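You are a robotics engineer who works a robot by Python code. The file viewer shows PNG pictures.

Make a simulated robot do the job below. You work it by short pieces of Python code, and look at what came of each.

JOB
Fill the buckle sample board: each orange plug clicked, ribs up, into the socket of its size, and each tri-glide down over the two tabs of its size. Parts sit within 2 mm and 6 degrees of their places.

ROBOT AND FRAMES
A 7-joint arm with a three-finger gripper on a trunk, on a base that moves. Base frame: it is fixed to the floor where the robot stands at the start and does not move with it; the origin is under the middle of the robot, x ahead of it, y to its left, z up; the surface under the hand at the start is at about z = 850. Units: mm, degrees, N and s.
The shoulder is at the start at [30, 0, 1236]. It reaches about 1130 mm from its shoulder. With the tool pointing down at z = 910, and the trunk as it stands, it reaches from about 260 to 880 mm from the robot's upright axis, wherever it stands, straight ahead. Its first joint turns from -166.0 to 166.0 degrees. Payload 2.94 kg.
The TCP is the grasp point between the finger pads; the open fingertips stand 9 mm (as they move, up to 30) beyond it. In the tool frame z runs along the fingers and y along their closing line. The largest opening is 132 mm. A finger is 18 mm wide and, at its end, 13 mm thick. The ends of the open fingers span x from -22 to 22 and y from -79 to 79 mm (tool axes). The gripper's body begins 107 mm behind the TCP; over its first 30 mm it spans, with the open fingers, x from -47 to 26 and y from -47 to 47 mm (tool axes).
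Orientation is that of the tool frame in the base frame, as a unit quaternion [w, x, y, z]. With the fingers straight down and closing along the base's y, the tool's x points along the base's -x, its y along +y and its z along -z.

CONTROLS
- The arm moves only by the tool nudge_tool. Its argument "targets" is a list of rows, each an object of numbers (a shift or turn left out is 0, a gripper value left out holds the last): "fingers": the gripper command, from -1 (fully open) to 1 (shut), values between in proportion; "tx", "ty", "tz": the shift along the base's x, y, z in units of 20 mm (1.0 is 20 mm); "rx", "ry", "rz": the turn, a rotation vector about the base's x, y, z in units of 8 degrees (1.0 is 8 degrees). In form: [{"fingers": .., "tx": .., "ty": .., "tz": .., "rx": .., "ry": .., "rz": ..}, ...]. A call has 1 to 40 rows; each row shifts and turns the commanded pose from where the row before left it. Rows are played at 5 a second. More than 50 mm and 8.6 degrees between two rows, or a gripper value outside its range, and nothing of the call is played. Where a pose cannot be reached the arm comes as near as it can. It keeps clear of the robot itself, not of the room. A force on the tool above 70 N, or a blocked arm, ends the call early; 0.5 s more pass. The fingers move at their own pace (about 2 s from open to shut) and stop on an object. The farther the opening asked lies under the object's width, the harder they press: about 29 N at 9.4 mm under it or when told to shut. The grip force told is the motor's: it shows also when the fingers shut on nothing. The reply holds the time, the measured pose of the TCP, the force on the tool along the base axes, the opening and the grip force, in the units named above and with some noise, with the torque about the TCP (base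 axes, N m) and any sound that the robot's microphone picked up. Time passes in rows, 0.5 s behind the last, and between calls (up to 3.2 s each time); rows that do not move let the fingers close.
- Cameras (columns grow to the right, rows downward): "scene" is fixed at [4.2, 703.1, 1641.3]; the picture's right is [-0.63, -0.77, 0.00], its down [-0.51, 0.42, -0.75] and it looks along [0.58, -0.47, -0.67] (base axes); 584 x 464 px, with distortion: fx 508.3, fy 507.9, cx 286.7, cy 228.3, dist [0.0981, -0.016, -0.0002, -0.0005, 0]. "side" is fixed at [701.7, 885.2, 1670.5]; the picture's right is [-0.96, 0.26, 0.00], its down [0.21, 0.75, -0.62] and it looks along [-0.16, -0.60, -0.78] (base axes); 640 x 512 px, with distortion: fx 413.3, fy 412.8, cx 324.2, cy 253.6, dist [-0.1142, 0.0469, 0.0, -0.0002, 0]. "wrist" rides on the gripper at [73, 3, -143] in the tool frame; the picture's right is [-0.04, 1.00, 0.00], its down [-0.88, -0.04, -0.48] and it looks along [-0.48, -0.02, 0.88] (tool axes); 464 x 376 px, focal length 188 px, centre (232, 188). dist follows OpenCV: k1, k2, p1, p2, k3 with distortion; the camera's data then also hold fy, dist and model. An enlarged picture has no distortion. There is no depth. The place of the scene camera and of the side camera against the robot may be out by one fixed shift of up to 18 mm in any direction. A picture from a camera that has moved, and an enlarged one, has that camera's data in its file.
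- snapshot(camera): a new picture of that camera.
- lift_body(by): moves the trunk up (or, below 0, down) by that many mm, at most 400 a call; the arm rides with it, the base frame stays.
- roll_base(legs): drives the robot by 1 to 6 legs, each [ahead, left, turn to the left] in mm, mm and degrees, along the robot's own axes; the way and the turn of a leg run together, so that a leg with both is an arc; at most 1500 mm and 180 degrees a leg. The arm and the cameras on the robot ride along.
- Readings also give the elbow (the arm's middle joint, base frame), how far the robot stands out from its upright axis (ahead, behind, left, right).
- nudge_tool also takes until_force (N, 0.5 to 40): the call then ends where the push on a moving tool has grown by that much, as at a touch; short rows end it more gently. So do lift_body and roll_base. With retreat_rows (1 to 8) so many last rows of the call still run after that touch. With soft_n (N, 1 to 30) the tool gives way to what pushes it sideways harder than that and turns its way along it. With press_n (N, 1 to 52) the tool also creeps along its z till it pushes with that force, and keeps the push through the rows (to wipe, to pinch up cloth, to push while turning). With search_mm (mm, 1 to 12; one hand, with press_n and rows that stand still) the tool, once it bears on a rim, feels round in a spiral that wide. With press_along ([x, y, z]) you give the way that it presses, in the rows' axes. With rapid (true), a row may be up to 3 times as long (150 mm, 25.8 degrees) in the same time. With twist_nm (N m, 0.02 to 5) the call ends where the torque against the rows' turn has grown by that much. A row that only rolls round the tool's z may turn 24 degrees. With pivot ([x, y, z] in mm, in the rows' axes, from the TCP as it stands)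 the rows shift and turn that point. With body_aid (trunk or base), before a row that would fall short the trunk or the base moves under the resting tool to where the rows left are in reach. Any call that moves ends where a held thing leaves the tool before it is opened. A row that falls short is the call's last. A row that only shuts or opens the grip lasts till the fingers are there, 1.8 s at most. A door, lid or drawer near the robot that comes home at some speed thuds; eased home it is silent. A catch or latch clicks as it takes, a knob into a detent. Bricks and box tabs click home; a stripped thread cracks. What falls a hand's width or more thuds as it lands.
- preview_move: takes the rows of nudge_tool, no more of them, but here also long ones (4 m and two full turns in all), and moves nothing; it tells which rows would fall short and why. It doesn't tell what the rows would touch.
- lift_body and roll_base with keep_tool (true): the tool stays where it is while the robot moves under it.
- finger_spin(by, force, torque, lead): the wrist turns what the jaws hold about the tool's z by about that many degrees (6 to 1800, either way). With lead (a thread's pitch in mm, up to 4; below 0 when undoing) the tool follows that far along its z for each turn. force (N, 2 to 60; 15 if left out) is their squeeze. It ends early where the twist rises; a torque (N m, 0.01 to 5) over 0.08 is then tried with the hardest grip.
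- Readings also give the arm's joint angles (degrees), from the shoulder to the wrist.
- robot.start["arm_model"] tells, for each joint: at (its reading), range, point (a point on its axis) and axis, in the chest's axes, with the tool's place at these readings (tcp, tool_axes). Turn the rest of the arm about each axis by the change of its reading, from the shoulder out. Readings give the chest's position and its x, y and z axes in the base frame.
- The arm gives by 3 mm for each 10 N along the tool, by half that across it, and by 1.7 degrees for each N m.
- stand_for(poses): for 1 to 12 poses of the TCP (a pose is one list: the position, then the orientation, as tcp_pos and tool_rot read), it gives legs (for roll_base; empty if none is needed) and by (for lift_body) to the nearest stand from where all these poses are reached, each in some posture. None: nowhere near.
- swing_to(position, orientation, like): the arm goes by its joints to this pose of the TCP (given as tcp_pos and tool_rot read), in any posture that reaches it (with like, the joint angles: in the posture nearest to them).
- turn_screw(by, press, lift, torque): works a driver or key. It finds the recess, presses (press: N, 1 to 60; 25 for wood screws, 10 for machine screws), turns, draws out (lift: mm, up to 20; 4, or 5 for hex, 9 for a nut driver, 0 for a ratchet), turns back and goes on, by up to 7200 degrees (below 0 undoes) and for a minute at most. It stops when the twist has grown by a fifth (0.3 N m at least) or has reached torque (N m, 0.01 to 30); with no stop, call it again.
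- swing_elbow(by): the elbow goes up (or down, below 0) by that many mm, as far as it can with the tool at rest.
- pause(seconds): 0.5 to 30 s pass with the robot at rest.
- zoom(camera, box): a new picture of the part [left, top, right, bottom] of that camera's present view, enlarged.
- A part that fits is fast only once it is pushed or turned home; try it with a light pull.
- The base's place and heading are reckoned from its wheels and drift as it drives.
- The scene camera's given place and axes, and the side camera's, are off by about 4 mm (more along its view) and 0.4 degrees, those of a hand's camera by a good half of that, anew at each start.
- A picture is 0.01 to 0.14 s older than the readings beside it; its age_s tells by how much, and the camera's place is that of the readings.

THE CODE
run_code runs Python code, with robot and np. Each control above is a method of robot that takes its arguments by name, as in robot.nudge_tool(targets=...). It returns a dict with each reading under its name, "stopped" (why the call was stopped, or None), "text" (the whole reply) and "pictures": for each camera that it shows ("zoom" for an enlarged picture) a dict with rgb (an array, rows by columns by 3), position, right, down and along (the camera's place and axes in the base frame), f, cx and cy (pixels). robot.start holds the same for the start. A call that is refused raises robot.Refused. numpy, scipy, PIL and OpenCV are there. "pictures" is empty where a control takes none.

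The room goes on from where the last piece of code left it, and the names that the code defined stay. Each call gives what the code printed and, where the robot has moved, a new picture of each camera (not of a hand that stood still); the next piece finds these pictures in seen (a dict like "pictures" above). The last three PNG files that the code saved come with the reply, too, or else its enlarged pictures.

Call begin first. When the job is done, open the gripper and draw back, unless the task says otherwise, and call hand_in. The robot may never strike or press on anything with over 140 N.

Request:
begin()

```text
The code runs in /workdir/runs/start0.
clock: 0.0
tcp_pos: [486.1, 111.0, 1193.2]
tool_rot: [-0.001, 0.001, 1.0, -0.001]
wrist_force: [0.1, 0.1, 0.1]
torque: [0.01, -0.03, 0.03]
width: 131.8
grip_force: 0.0
joint angles: [-13.5, -2.4, 20.3, 106.1, 0.0, 55.8, 13.5]
elbow: [126.2, 19.9, 1659.2]
trunk travel left (down, up): [-300.0, 240.0]
robot x, y, heading: [-2.2, -0.8, 0.0]
stands out: [544.0, 270.0, 275.0, 270.0]
chest position: [3.6, 1.4, 1235.4]
chest axes: [[1.0, 0.0, -0.0033], [0.0, 1.0, -0.0016], [0.0033, 0.0016, 1.0]]
at 0 s; pictures: scene, wrist, side
```

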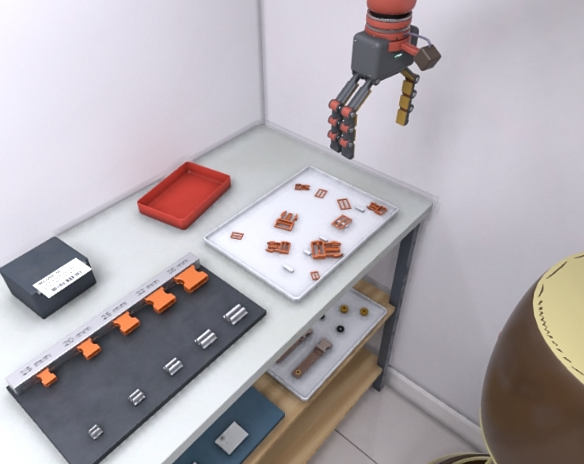

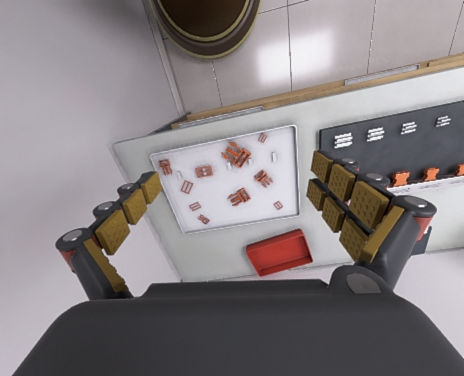

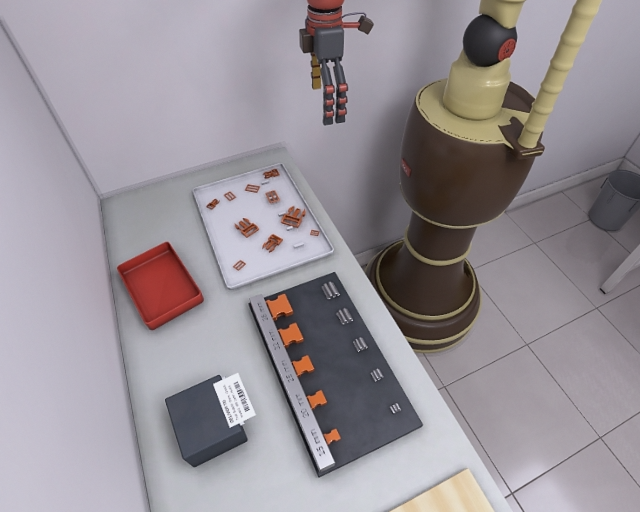

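```python
from PIL import Image
print(robot.start.keys())
for k,v in robot.start.items():
    if k not in('pictures','text'): print(k,v)
for k,v in robot.start['pictures'].items():
    print(k,{a:b for a,b in v.items() if a!='rgb'})
def save(r,name,key='zoom'):
    Image.fromarray(r['pictures'][key]['rgb'].astype(np.uint8)).save(name)
z1=robot.zoom(camera='scene',box=[200,150,410,310]); save(z1,'a.png')
z2=robot.zoom(camera='side',box=[180,150,345,300]); save(z2,'b.png')
z3=robot.zoom(camera='side',box=[235,260,435,480]); save(z3,'c.png')
print(z1['text'])
print({a:b for a,b in z1['pictures']['zoom'].items() if a!='rgb'},z1['pictures']['zoom']['rgb'].shape)
```

```text
dict_keys(['stopped', 'text', 'clock', 'tcp_pos', 'tool_rot', 'wrist_force', 'torque', 'width', 'grip_force', 'joint angles', 'elbow', 'trunk travel left (down, up)', 'robot x, y, heading', 'stands out', 'chest position', 'chest axes', 'pictures', 'arm_model'])
stopped None
clock 0.0
tcp_pos [486.1, 111.0, 1193.2]
tool_rot [-0.001, 0.001, 1.0, -0.001]
wrist_force [0.1, 0.1, 0.1]
torque [0.01, -0.03, 0.03]
width 131.8
grip_force 0.0
joint angles [-13.5, -2.4, 20.3, 106.1, 0.0, 55.8, 13.5]
elbow [126.2, 19.9, 1659.2]
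trunk travel left (down, up) [-300.0, 240.0]
robot x, y, heading [-2.2, -0.8, 0.0]
stands out [544.0, 270.0, 275.0, 270.0]
chest position [3.6, 1.4, 1235.4]
chest axes [[1.0, 0.0, -0.0033], [0.0, 1.0, -0.0016], [0.0033, 0.0016, 1.0]]
arm_model {'at': [-13.52, -2.38, 20.32, 106.11, 0.0, 55.81, 13.51], 'range': [[-164.0, 164.0], [-84.0, 118.0], [-26.0, 95.0], [2.0, 147.0], [-164.0, 164.0], [-115.0, 115.0], [-172.0, 172.0]], 'point': [[26.5, -1.7, -176.8], [25.9, -2.0, 1.2], [16.1, -4.6, 224.5], [120.8, 20.5, 424.9], [250.0, 51.5, 385.8], [476.7, 106.2, 229.5], [477.1, 106.3, 159.5]], 'axis': [[0.0033, 0.0016, -1.0], [-0.2337, 0.9723, 0.0008], [-0.2337, 0.9723, 0.0008], [-0.2337, 0.9723, 0.0008], [0.8075, 0.1946, -0.5568], [-0.2337, 0.9723, 0.0008], [0.0058, 0.0022, -1.0]], 'slides': [False, False, False, False, False, False, False], 'tcp': [478.2, 106.7, -38.5], 'tool_axes': [[-1.0, -0.0001, -0.0058], [-0.0001, 1.0, 0.0022], [0.0058, 0.0022, -1.0]]}
scene {'position': array([   4.2,  703.1, 1641.3]), 'right': array([-0.6349, -0.7726,  0.    ]), 'down': array([-0.5148,  0.423 , -0.7457]), 'along': array([ 0.5761, -0.4734, -0.6663]), 'f': 508.3, 'cx': 286.7, 'cy': 228.3, 'fy': 507.9, 'dist': array([ 0.0981, -0.016 , -0.0002, -0.0005,  0.    ]), 'model': 'radial', 'age_s': 0.079}
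wrist {'position': array([ 413.6,  112.1, 1335.9]), 'right': array([ 0.0434,  0.9991, -0.0019]), 'down': array([ 0.8786, -0.0372,  0.476 ]), 'along': array([ 0.4756, -0.0223, -0.8794]), 'f': 187.7, 'cx': 232.0, 'cy': 188.0, 'age_s': 0.03}
side {'position': array([ 701.7,  885.2, 1670.5]), 'right': array([-0.9647,  0.2633,  0.    ]), 'down': array([ 0.2058,  0.7542, -0.6236]), 'along': array([-0.1642, -0.6016, -0.7817]), 'f': 413.3, 'cx': 324.2, 'cy': 253.6, 'fy': 412.8, 'dist': array([-0.1142,  0.0469,  0.    , -0.0002,  0.    ]), 'model': 'radial', 'age_s': 0.081}
2.79 times; it has an f, cx and cy of its own
{'position': array([   4.2,  703.1, 1641.3]), 'right': array([-0.6349, -0.7726,  0.    ]), 'down': array([-0.5148,  0.423 , -0.7457]), 'along': array([ 0.5761, -0.4734, -0.6663]), 'f': 1420.1, 'cx': 241.4, 'cy': 226.2, 'age_s': 0.079} (462, 584, 3)
at 0 s; pictures: a.png, b.png, c.png
```

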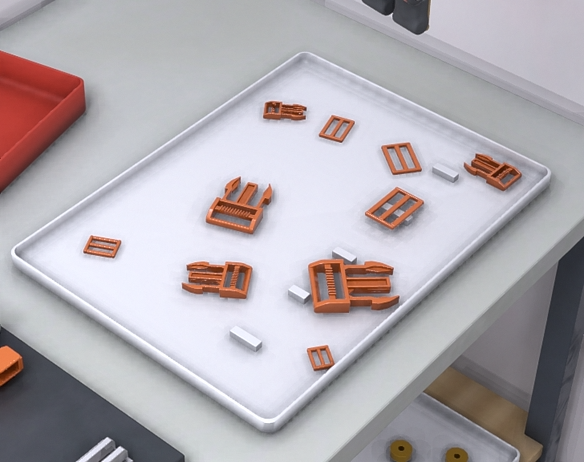

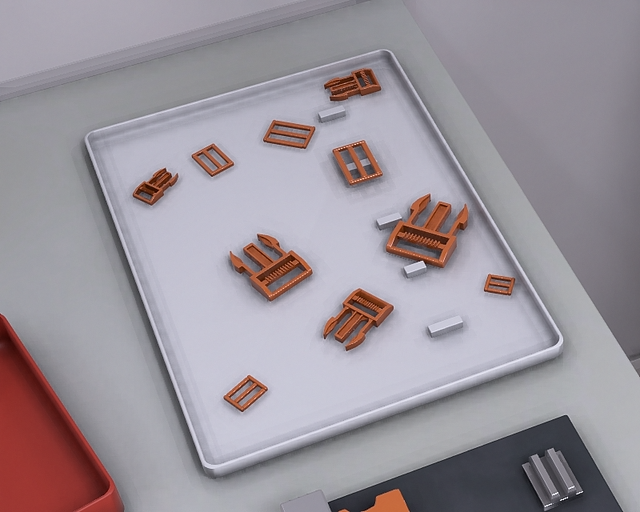

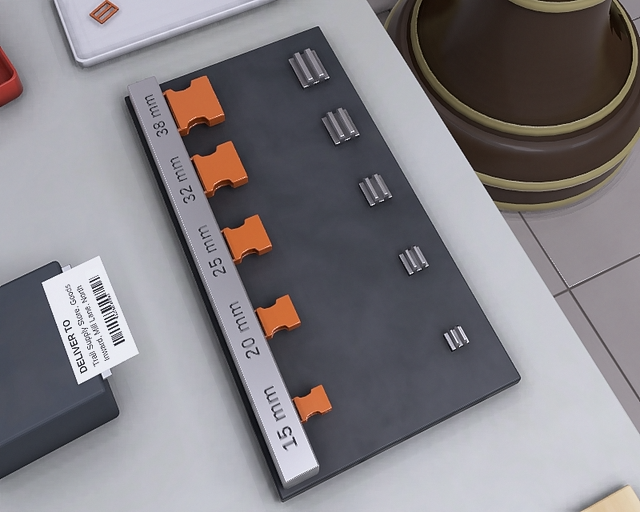

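```python
import cv2
def zoom(cam,cx,cy,w,name=None,h=None):
    sz={'scene':(584,464),'side':(640,512),'wrist':(464,376)}[cam]
    if h is None: h=w*sz[1]/sz[0]
    box=[int(round(cx-w/2)),int(round(cy-h/2)),int(round(cx+w/2)),int(round(cy+h/2))]
    r=robot.zoom(camera=cam,box=box)
    p=r['pictures']['zoom']
    if name: Image.fromarray(p['rgb'].astype(np.uint8)).save(name)
    return p
def up(name,s=2):
    im=Image.open(name); im.resize((im.width*s,im.height*s),Image.LANCZOS).save(name)
a=zoom('scene',305,245,97,'a.png');up('a.png')
b=zoom('scene',342,205,97,'b.png');up('b.png')
c=zoom('side',272,218,106,'c.png');up('c.png')
```

```text
at 0 s; pictures: a.png, b.png, c.png
```

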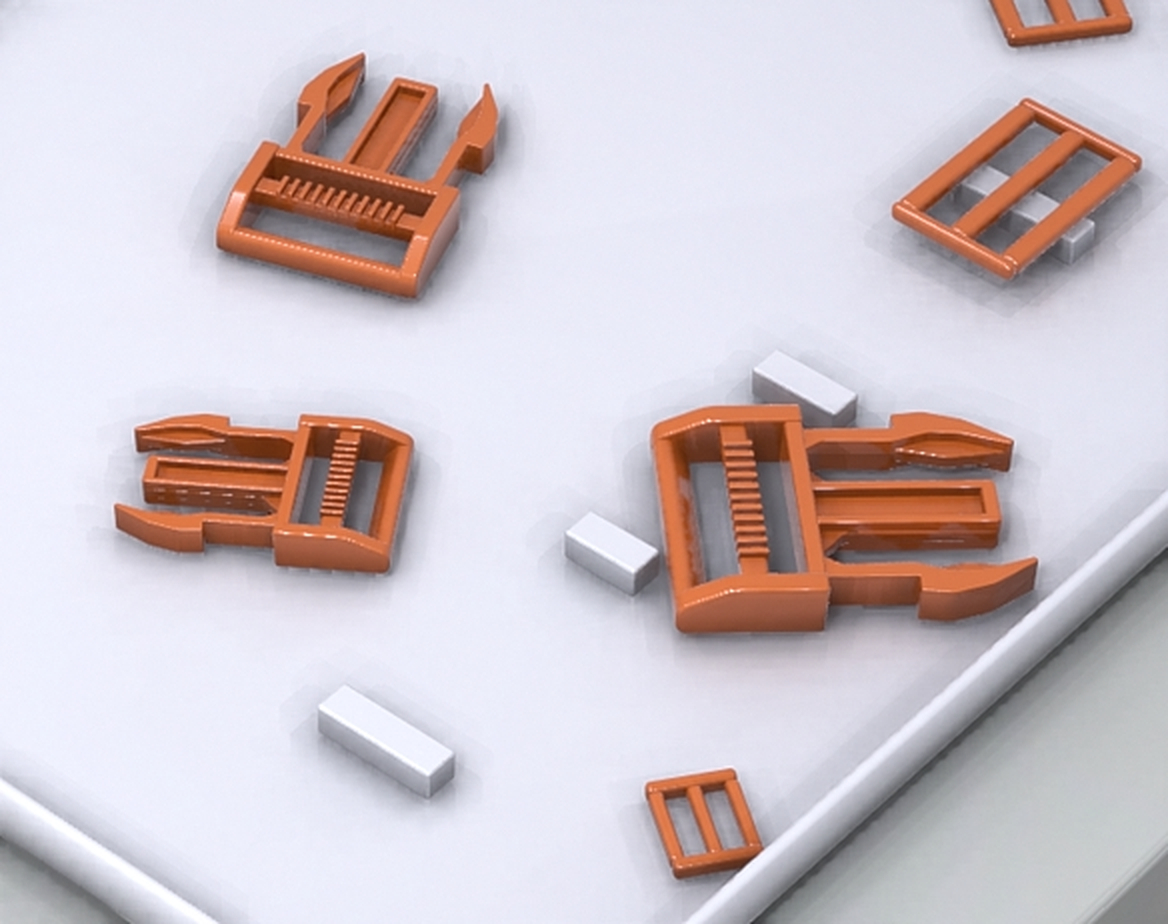

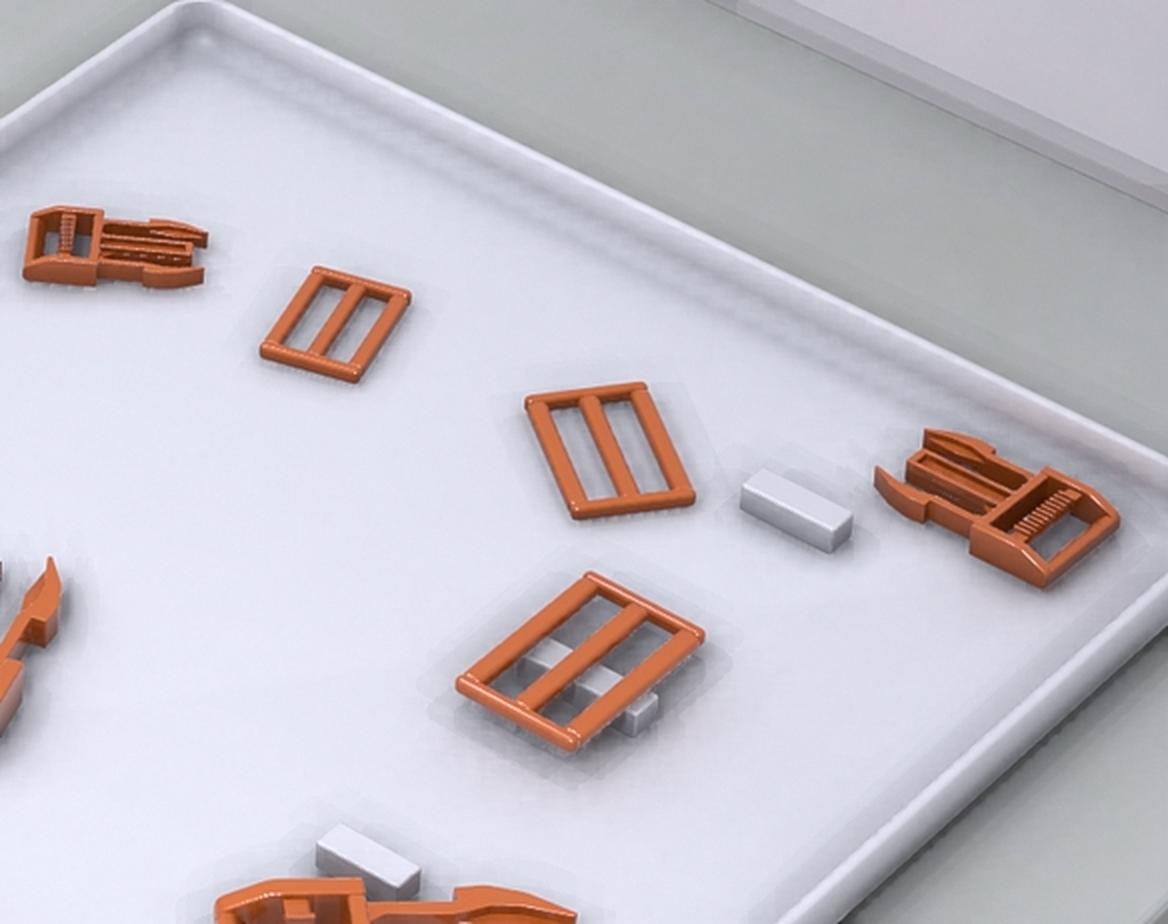

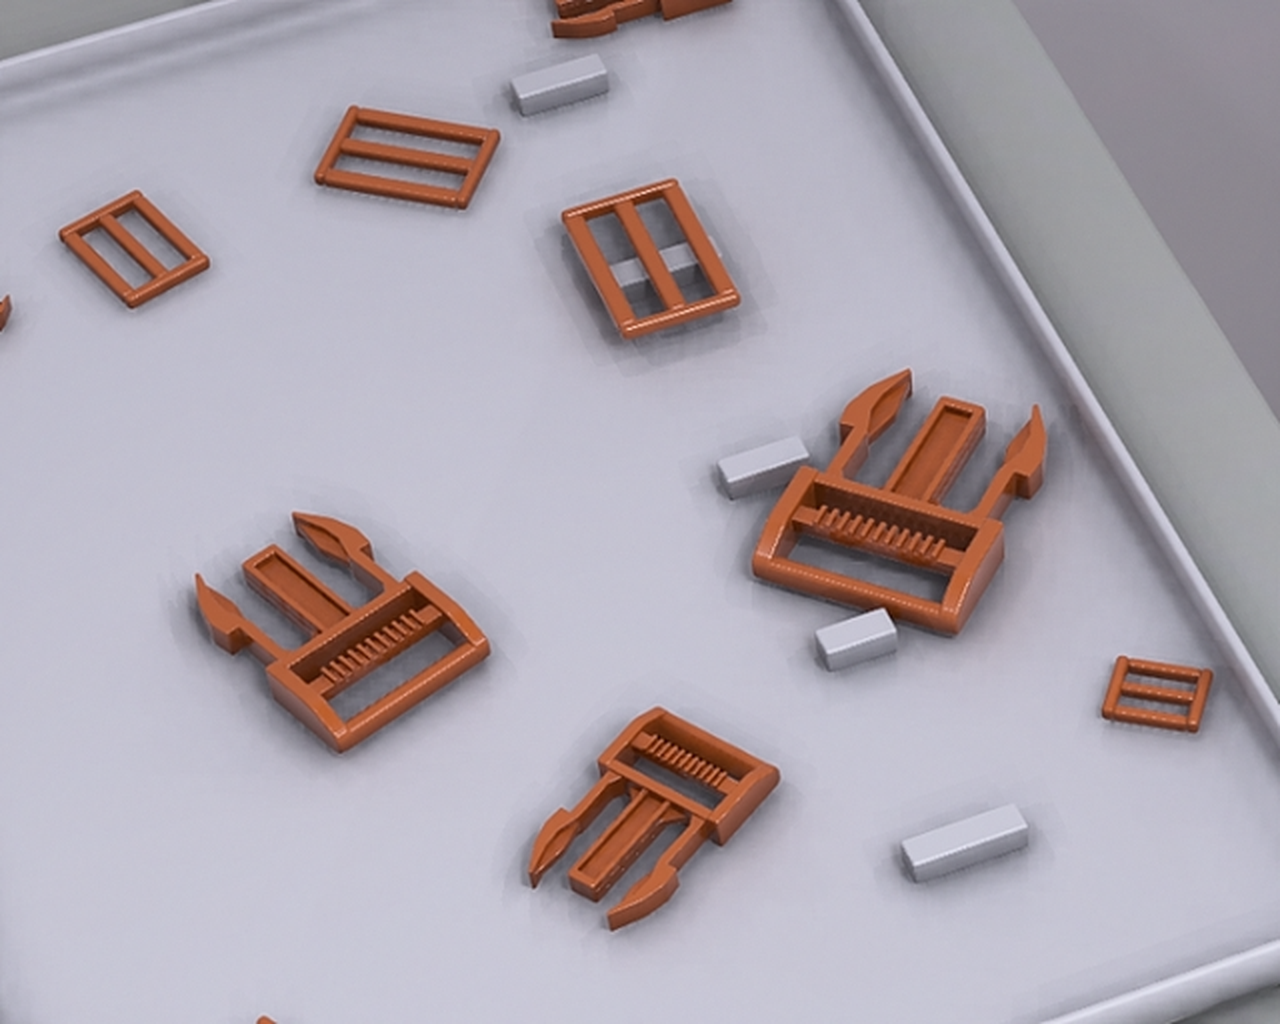

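```python
a=zoom('scene',168,288,97,'a.png');up('a.png')
b=zoom('scene',208,335,97,'b.png');up('b.png')
c=zoom('scene',85,390,120,'c.png');up('c.png')
```

```text
at 0 s; pictures: a.png, b.png, c.png
```

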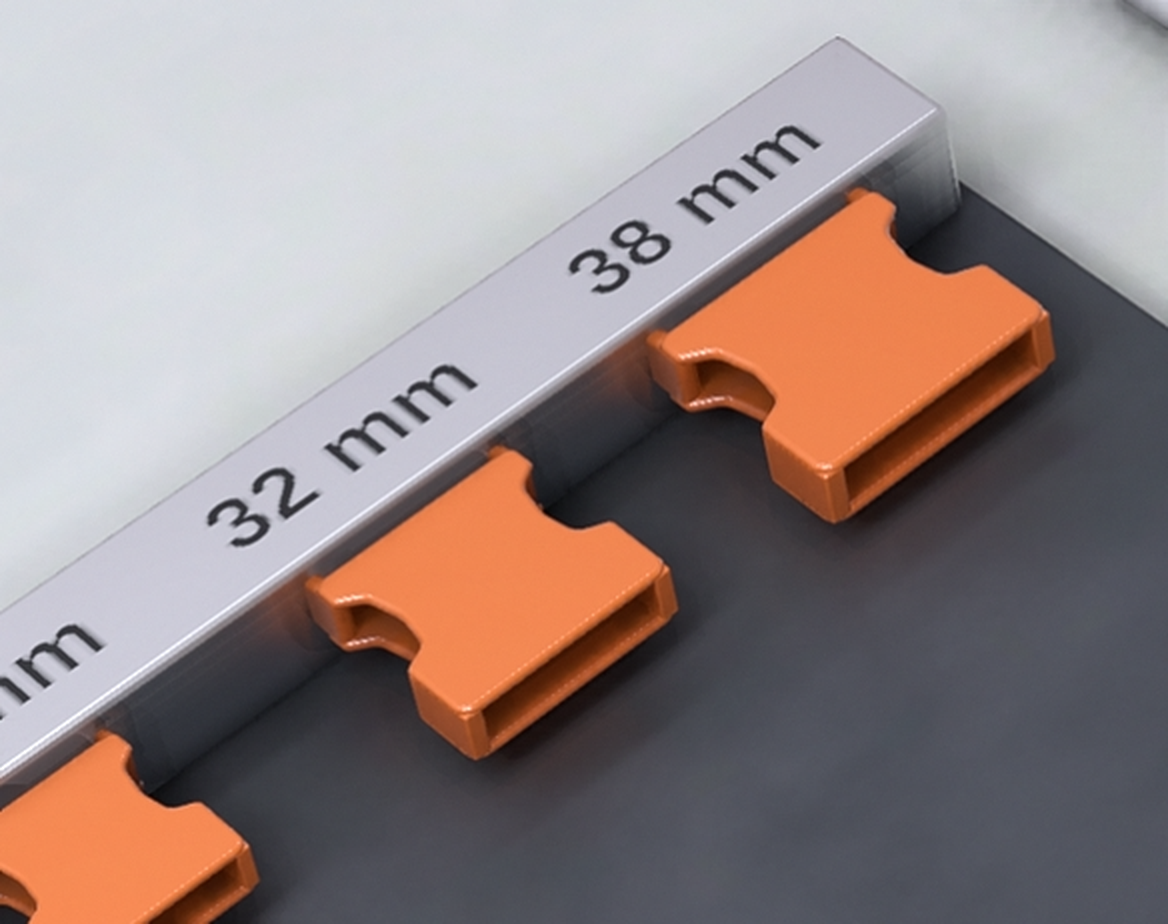

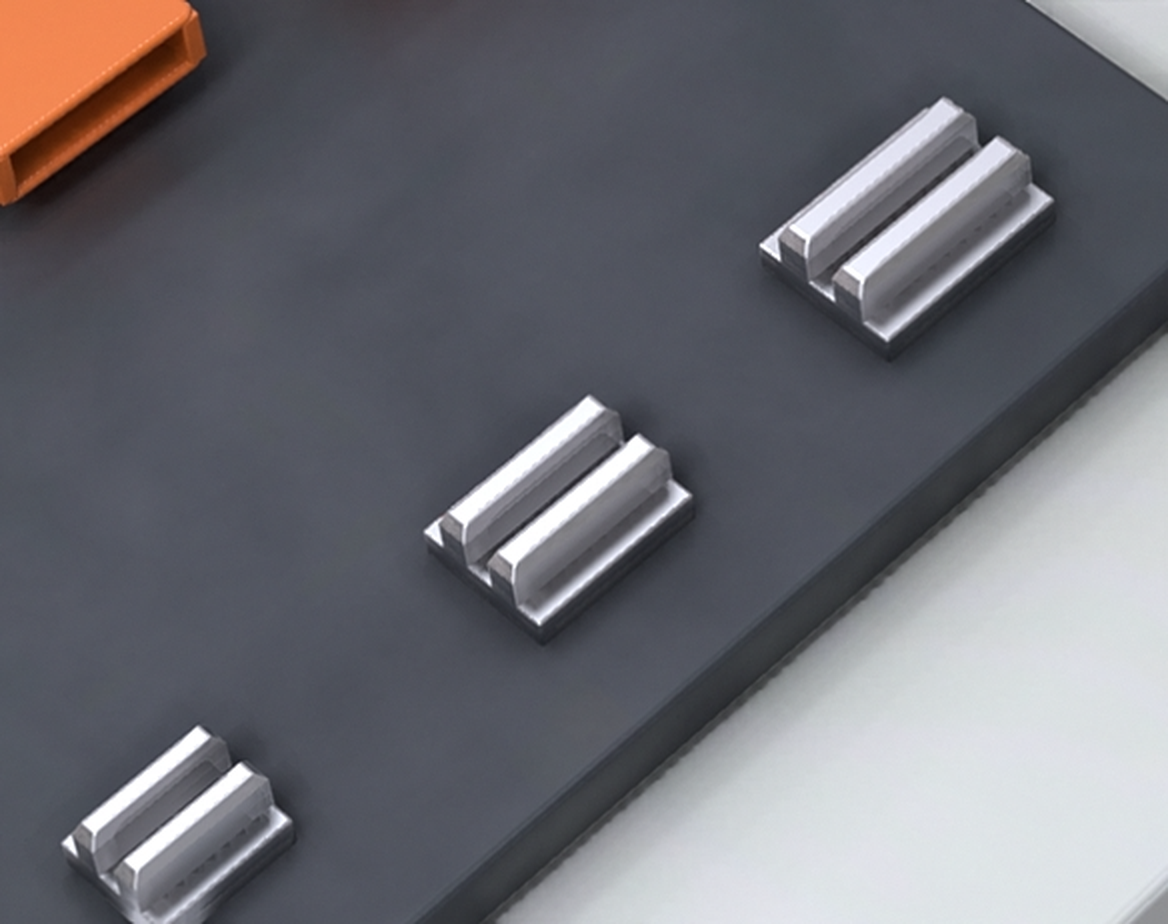

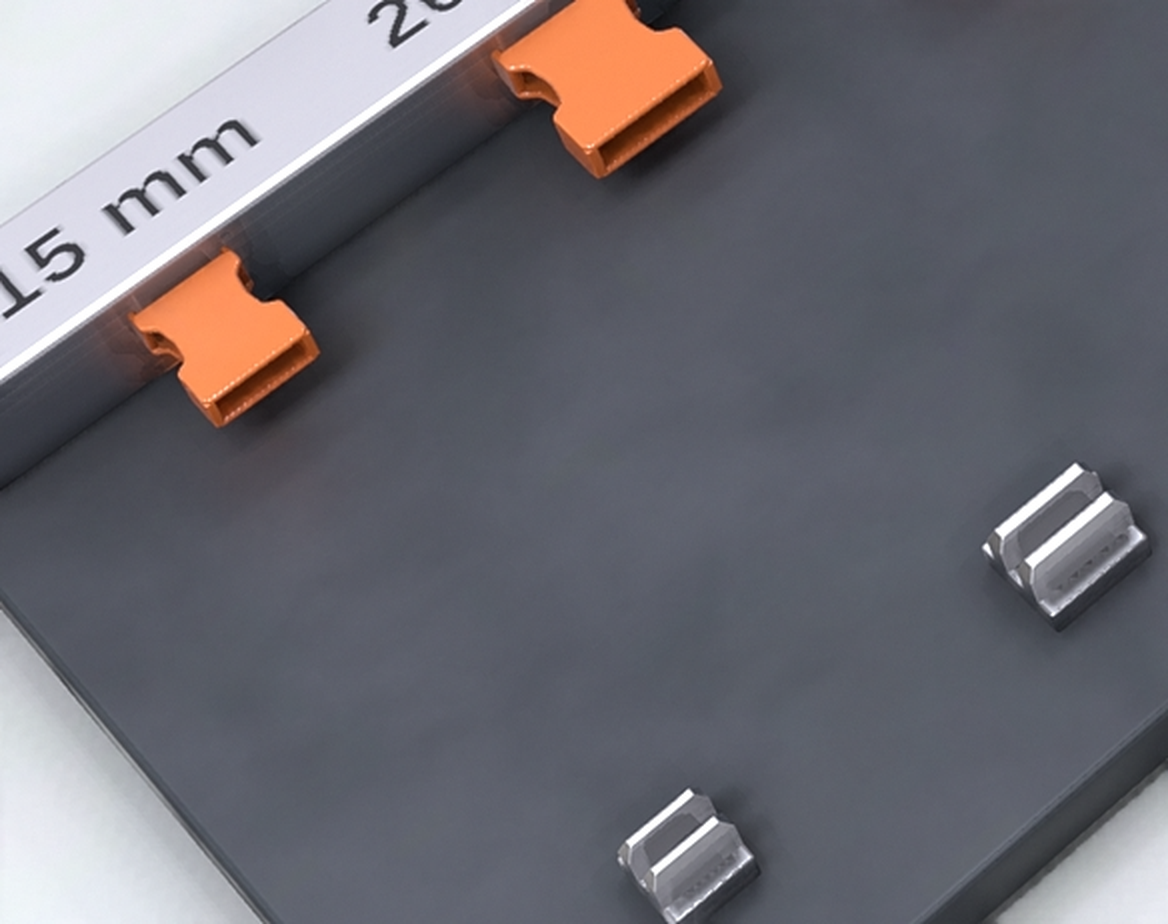

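```python
from scipy.spatial.transform import Rotation as Rot
np.set_printoptions(precision=2,suppress=True,linewidth=160)
S={'r':robot.start,'f':-1.0}
def q2R(q): return Rot.from_quat([q[1],q[2],q[3],q[0]]).as_matrix()
def R2q(R):
    q=Rot.from_matrix(R).as_quat(); return [q[3],q[0],q[1],q[2]]
def pos(): return np.array(S['r']['tcp_pos'],float)
def rot(): return q2R(S['r']['tool_rot'])
R0=np.diag([-1.,1,-1])
def Rz(d): return Rot.from_euler('z',d,degrees=True).as_matrix()
def Ry(d): return Rot.from_euler('y',d,degrees=True).as_matrix()
def Rx(d): return Rot.from_euler('x',d,degrees=True).as_matrix()
def Rdown(yaw): return Rz(yaw)@R0
def show(r=None,tag=''):
    r=r or S['r']
    R=q2R(r['tool_rot']); e=Rot.from_matrix(R@R0.T).as_euler('ZYX',degrees=True)
    print(tag,'t',r['clock'],'p',r['tcp_pos'],'ypr',e,'F',r['wrist_force'],'T',r['torque'],'w',r['width'],'g',r['grip_force'],'stop:',r['stopped'],[ (k,v) for k,v in r.items() if 'sound' in k or 'hear' in k])
def nudge(rows,**kw):
    r=robot.nudge_tool(targets=rows,**kw); S['r']=r
    for x in rows:
        if 'fingers' in x: S['f']=x['fingers']
    return r
def ray(p,u,v):
    d=p['along']+p['right']*(u-p['cx'])/p['f']+p['down']*(v-p['cy'])/p['f']
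    return np.array(p['position'],float),d/np.linalg.norm(d)
def onz(p,u,v,z):
    o,d=ray(p,u,v); return o+d*(z-o[2])/d[2]
def proj(p,X):
    X=np.asarray(X,float)-p['position']
    z=X@p['along']
    return np.stack([p['cx']+p['f']*(X@p['right'])/z,p['cy']+p['f']*(X@p['down'])/z],-1)
def tri(rays):
    A=np.zeros((3,3));b=np.zeros(3)
    for o,d in rays:
        M=np.eye(3)-np.outer(d,d);A+=M;b+=M@o
    X=np.linalg.solve(A,b)
    return X,[float(np.linalg.norm(np.cross(X-o,d))) for o,d in rays]
r=nudge([{'fingers':0.5}]+[{}]*8); print(r['text']); print(r.keys())
a=zoom('scene',370,110,130,'a.png');up('a.png')
b=zoom('side',325,85,120,'b.png');up('b.png')
c=zoom('wrist',232,185,160,'c.png');up('c.png')
```

```text
clock: 4.1
tcp_pos: [484.7, 110.2, 1193.6]
tool_rot: [0.001, 0.0, 1.0, 0.0]
wrist_force: [0.4, -0.3, 0.3]
mean force: [0.02, 0.05, -0.1]
torque: [0.01, 0.0, -0.02]
width: 33.4
grip_force: 0.0
joint angles: [-13.4, -2.8, 20.3, 106.3, 0.1, 55.8, 13.3]
elbow: [124.8, 21.7, 1659.3]
joints allow a turn about the tool's z of: [160.0, -180.0]
trunk travel left (down, up): [-300.0, 240.0]
robot x, y, heading: [-2.2, -0.8, 0.0]
stands out: [542.0, 270.0, 275.0, 270.0]
chest position: [3.5, 1.4, 1235.5]
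chest axes: [[1.0, 0.0, -0.0032], [0.0, 1.0, -0.0016], [0.0032, 0.0016, 1.0]]
dict_keys(['stopped', 'text', 'clock', 'tcp_pos', 'tool_rot', 'wrist_force', 'mean force', 'torque', 'width', 'grip_force', 'joint angles', 'elbow', "joints allow a turn about the tool's z of", 'trunk travel left (down, up)', 'robot x, y, heading', 'stands out', 'chest position', 'chest axes', 'pictures'])
at 4 s; pictures: scene, wrist, side, a.png, b.png, c.png
```

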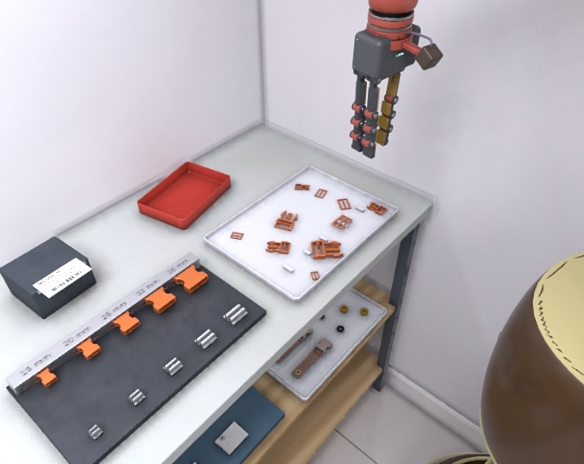

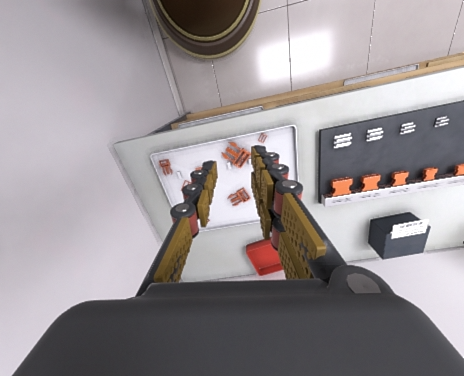

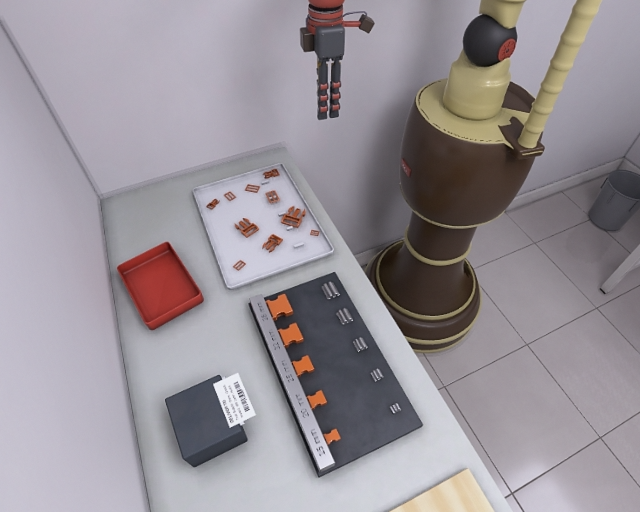

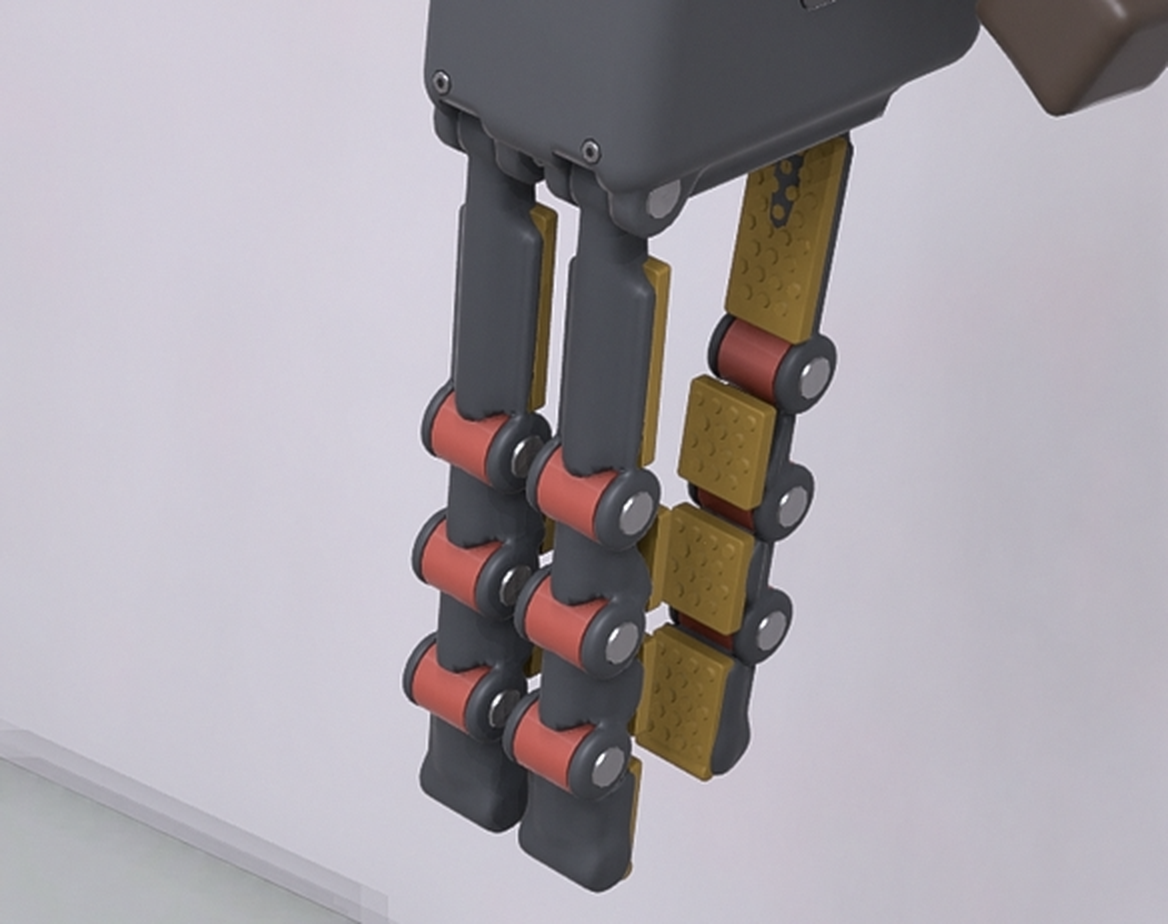

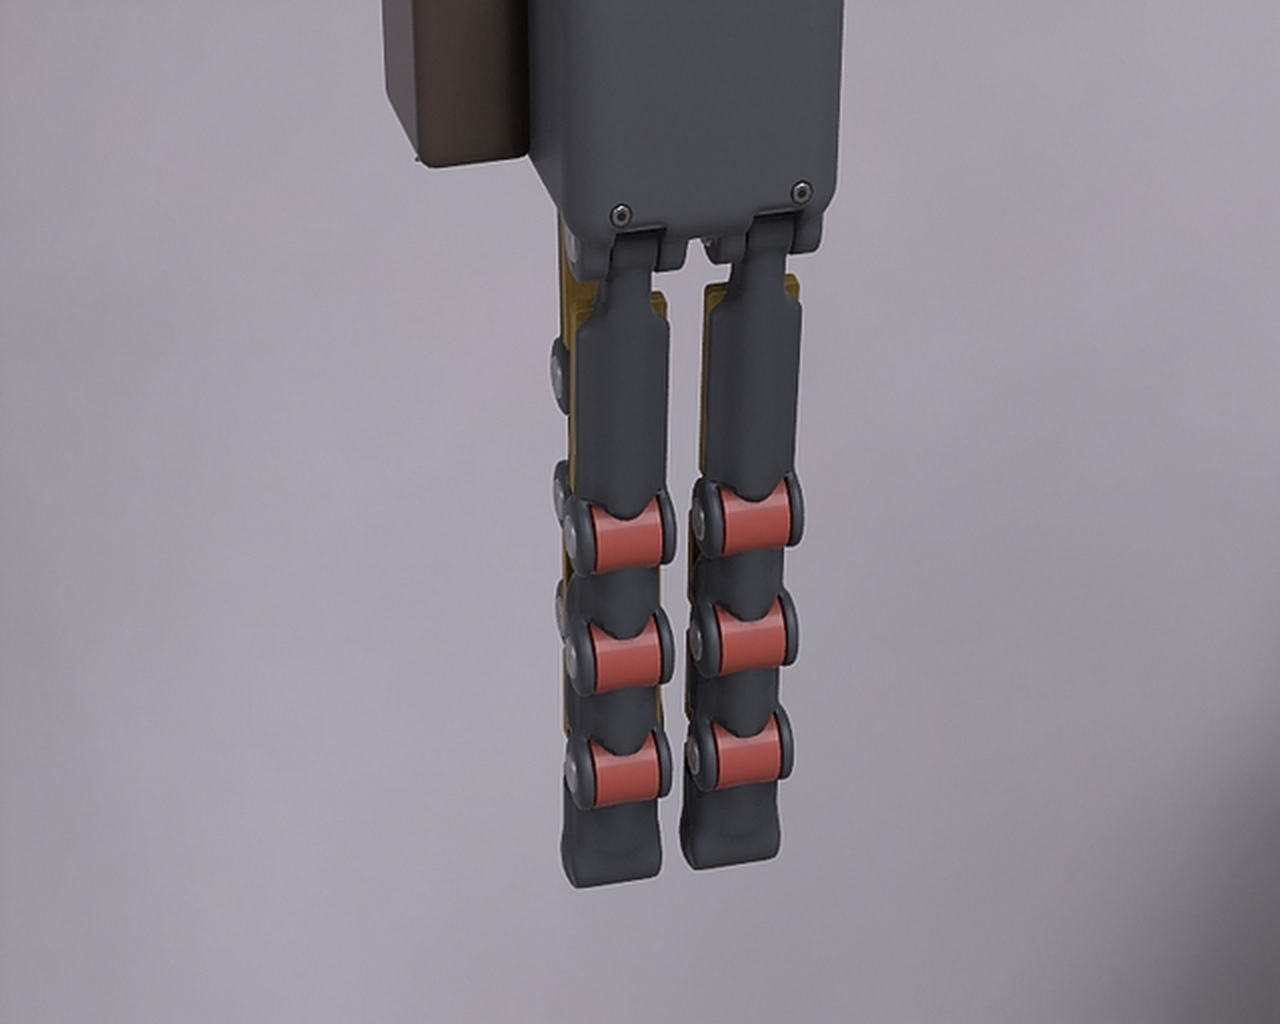

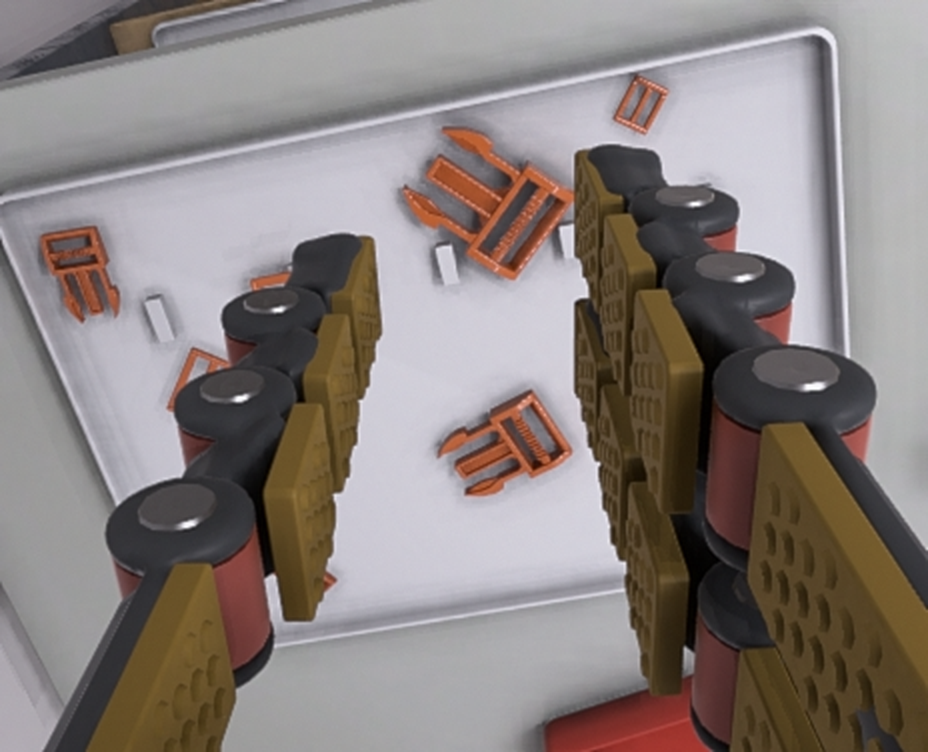

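```python
for i in range(5):
    r=robot.pause(seconds=0.5); S['r']=r; show()
pa=z1['pictures']['zoom']; pb=z2['pictures']['zoom']; pc=z3['pictures']['zoom']
pts={'G38':((395,208),(358,163)),'G32':((401,158),(289,134)),'G25':((336,128),(212,159)),'G20':((103,245),(245,393)),'G15':((320,357),(500,284)),
'P38':((332,283),(423,243)),'P32':((234,212),(280,275)),'P25':((236,278),(368,305)),'P20':((503,176),(365,80)),'P15':((272,109),(149,190)),
'c1':((304,53),(87,136)),'c2':((549,172),(388,51)),'c3':((268,421),(561,342)),'c4':((13,252),(210,467))}
for k,(a,b) in pts.items():
    X,e=tri([ray(pa,*a),ray(pb,*b)]); print(k,X,np.round(e,1))
for k,uv in {'S38':(200,100),'S15':(315,400),'T38':(309,68),'T15':(457,338),'b1':(320,27),'b2':(520,378),'b3':(283,498),'b4':(124,98)}.items():
    print(k,onz(pc,*uv,870))
```

```text
t 4.6 p [485.1, 110.2, 1193.3] ypr [ 0.   -0.11  0.  ] F [0.0, 0.3, 0.0] T [0.01, 0.03, 0.0] w 33.4 g 0.1 stop: None []
 t 5.1 p [485.0, 110.2, 1193.3] ypr [ 0.   -0.11  0.  ] F [-0.1, 0.2, -0.4] T [0.0, 0.03, 0.0] w 33.4 g 0.1 stop: None []
 t 5.6 p [485.0, 110.2, 1193.3] ypr [ 0.   -0.11  0.  ] F [0.6, 0.0, -0.5] T [0.0, 0.03, 0.01] w 33.4 g 0.2 stop: None []
 t 6.1 p [485.0, 110.2, 1193.3] ypr [ 0.   -0.11  0.  ] F [0.5, -0.2, 0.2] T [-0.01, -0.04, -0.02] w 33.4 g 0.1 stop: None []
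 t 6.6 p [485.0, 110.2, 1193.3] ypr [ 0.   -0.11  0.  ] F [-0.8, 0.2, 0.8] T [0.0, 0.0, -0.02] w 33.4 g 0.0 stop: None []
G38 [617.63  30.16 860.76] [3.5 3.5]
G32 [667.6  -26.26 855.  ] [4. 4.]
G25 [735.28 -10.64 856.1 ] [4.5 4.5]
G20 [742.87 241.12 853.25] [4. 4.]
G15 [534.99 187.61 854.33] [3.9 3.9]
P38 [584.62 131.59 859.13] [2.7 2.7]
P32 [700.18 137.23 859.81] [3.4 3.4]
P25 [639.35 184.46 857.64] [3.8 3.8]
P20 [591.4  -74.61 858.07] [4.2 4.2]
P15 [789.57  18.79 860.76] [5.2 5.2]
c1 [834.01 -58.48 863.77] [4.4 4.4]
c2 [ 564.73 -101.93  864.35] [3.4 3.4]
c3 [506.82 262.86 862.2 ] [4. 4.]
c4 [774.96 306.51 861.42] [4.5 4.5]
S38 [664.55 386.6  870.  ]
S15 [631.44 691.45 870.  ]
T38 [547.81 378.45 870.  ]
T15 [501.16 675.52 870.  ]
b1 [522.13 331.08 870.  ]
b2 [462.79 719.68 870.  ]
b3 [674.82 753.2  870.  ]
b4 [738.24 364.05 870.  ]
at 7 s; pictures: scene, wrist, side
```

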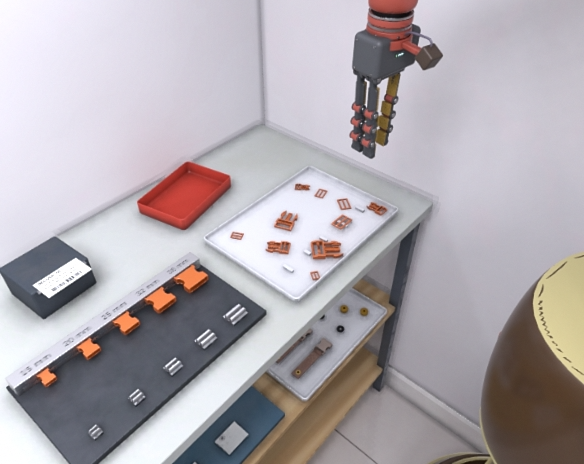

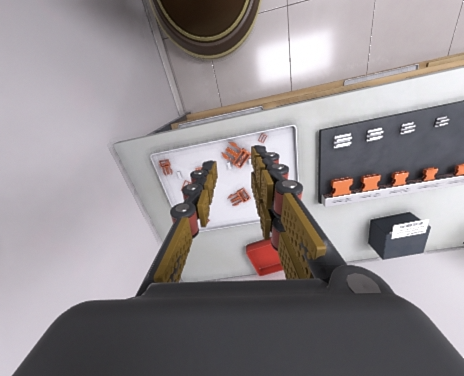

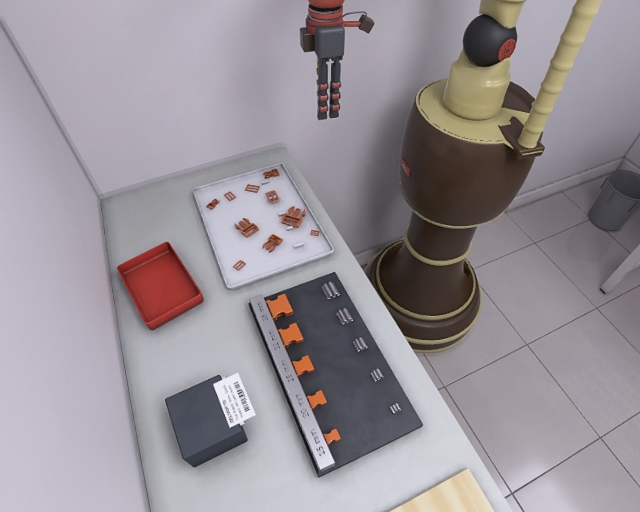

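```python
poses=[[790,19,875]+R2q(Rdown(-130)),[591,-75,875]+R2q(Rdown(15)),[640,695,890]+R2q(Rdown(9)),[548,378,890]+R2q(Rdown(9)),[535,188,875]+R2q(Rdown(30))]
print(robot.stand_for(poses=poses)['text'])
r=nudge([{'fingers':-1}]+[{}]*3)
r=robot.roll_base(legs=[[0,280,0],[80,0,0]]); S['r']=r; print(r['text'])
```

```text
legs: [[150.0, 225.0, 0.0]]
by: 0.0
clock: 12.8
tcp_pos: [563.1, 382.7, 1194.1]
tool_rot: [-0.001, 0.001, 1.0, -0.001]
wrist_force: [0.3, 0.6, 1.2]
torque: [0.02, 0.0, 0.01]
width: 131.9
grip_force: 0.0
joint angles: [-13.4, -2.7, 20.3, 106.2, 0.0, 56.1, 13.4]
elbow: [203.7, 296.4, 1658.1]
trunk travel left (down, up): [-300.0, 240.0]
robot x, y, heading: [75.9, 276.7, -0.3]
stands out: [543.0, 287.0, 275.0, 270.0]
chest position: [82.5, 276.0, 1235.7]
chest axes: [[1.0, -0.0025, -0.0032], [0.0025, 1.0, -0.0016], [0.0032, 0.0015, 1.0]]
at 13 s; pictures: scene, wrist, side
```

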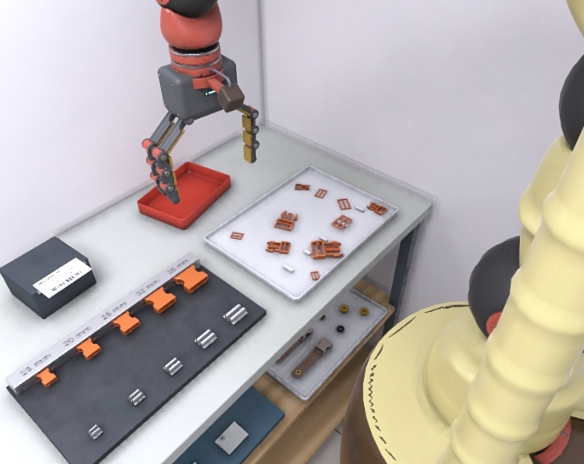

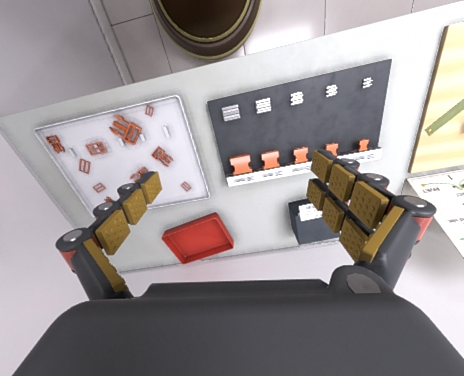

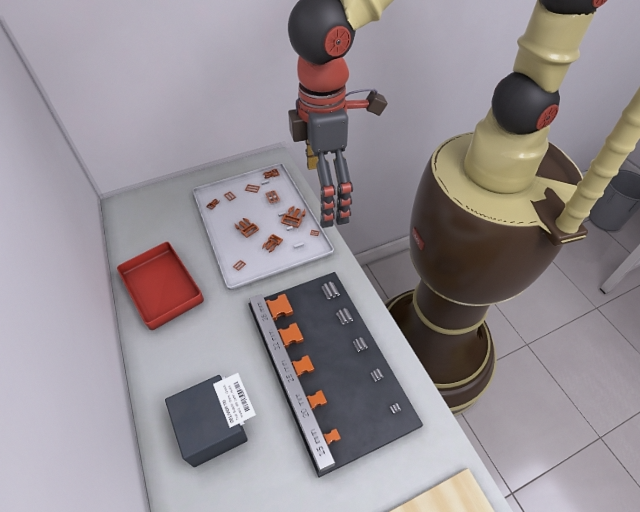

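```python
def plan(p,R=None,step=30.,rstep=7.,p0=None,Ra=None,via=None):
    p0=pos() if p0 is None else p0; Ra=rot() if Ra is None else Ra
    d=np.asarray(p,float)-p0
    rv=np.zeros(3) if R is None else Rot.from_matrix(R@Ra.T).as_rotvec(degrees=True)
    if via is not None and abs(rv[2])>1 and np.sign(rv[2])!=via:
        a=np.linalg.norm(rv); rv=rv/a*(a-360)
    n=max(1,int(np.ceil(np.linalg.norm(d)/step)),int(np.ceil(np.linalg.norm(rv)/rstep)))
    return [dict(tx=float(d[0]/n/20),ty=float(d[1]/n/20),tz=float(d[2]/n/20),rx=float(rv[0]/n/8),ry=float(rv[1]/n/8),rz=float(rv[2]/n/8)) for _ in range(n)]
def err(p,R=None):
    e=np.asarray(p,float)-pos()
    a=np.zeros(3) if R is None else Rot.from_matrix(R@rot().T).as_rotvec(degrees=True)
    return e,a
def goto(p,R=None,step=30.,rstep=7.,fix=1,tol=0.25,verbose=False,via=None,**kw):
    rows=plan(p,R,step,rstep,via=via)+[{},{}]
    while rows:
        r=nudge(rows[:40],**kw); rows=rows[40:]
        if r['stopped']: print('STOPPED',r['stopped']); show(); return r
    for i in range(fix):
        e,a=err(p,R)
        if verbose: print(' err',e,a)
        if np.linalg.norm(e)<tol and np.linalg.norm(a)<0.2: break
        if np.linalg.norm(e)>15: print('large error',e,a); break
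        r=nudge(plan(p,R,step,rstep)+[{},{},{}],**kw)
        if r['stopped']: print('STOPPED',r['stopped']); show(); return r
    if verbose: print(' err',*err(p,R))
    return r
r=goto([640,150,1050],Rdown(0),verbose=True,fix=2); show()
r=goto([640,150,950],Rdown(0),verbose=True,fix=2); show(); print(r['joint angles'],r['trunk travel left (down, up)'])
c=zoom('wrist',232,165,200,'c.png');up('c.png')
```

```text
err [-0.9  0.2  0.7] [ 0.11 -0.23  0.11]
 err [ 0.7 -0.2  0.2] [-0.34  0.    0.11]
 err [ 0.   0.1 -1.8] [ 0.11  0.34 -0.34]
 t 18.5 p [640.0, 149.9, 1051.8] ypr [ 0.34 -0.34 -0.12] F [-0.8, 0.2, 0.4] T [0.0, -0.04, 0.01] w 131.7 g 0.1 stop: None []
 err [1.  0.1 2.3] [ 0.23 -0.23  0.46]
 err [-1.2 -0.7 -0.3] [-0.23  0.   -0.23]
 err [-0.1 -0.1 -1.2] [-0.23  0.   -0.23]
 t 21.9 p [640.1, 150.1, 951.2] ypr [ 0.23 -0.    0.23] F [0.3, 0.1, -0.4] T [0.0, -0.02, 0.0] w 131.7 g 0.0 stop: None []
[13.3, 21.2, 31.2, 95.0, 0.5, 32.3, -14.1] [-300.0, 240.0]
at 22 s; pictures: scene, wrist, side, c.png
```

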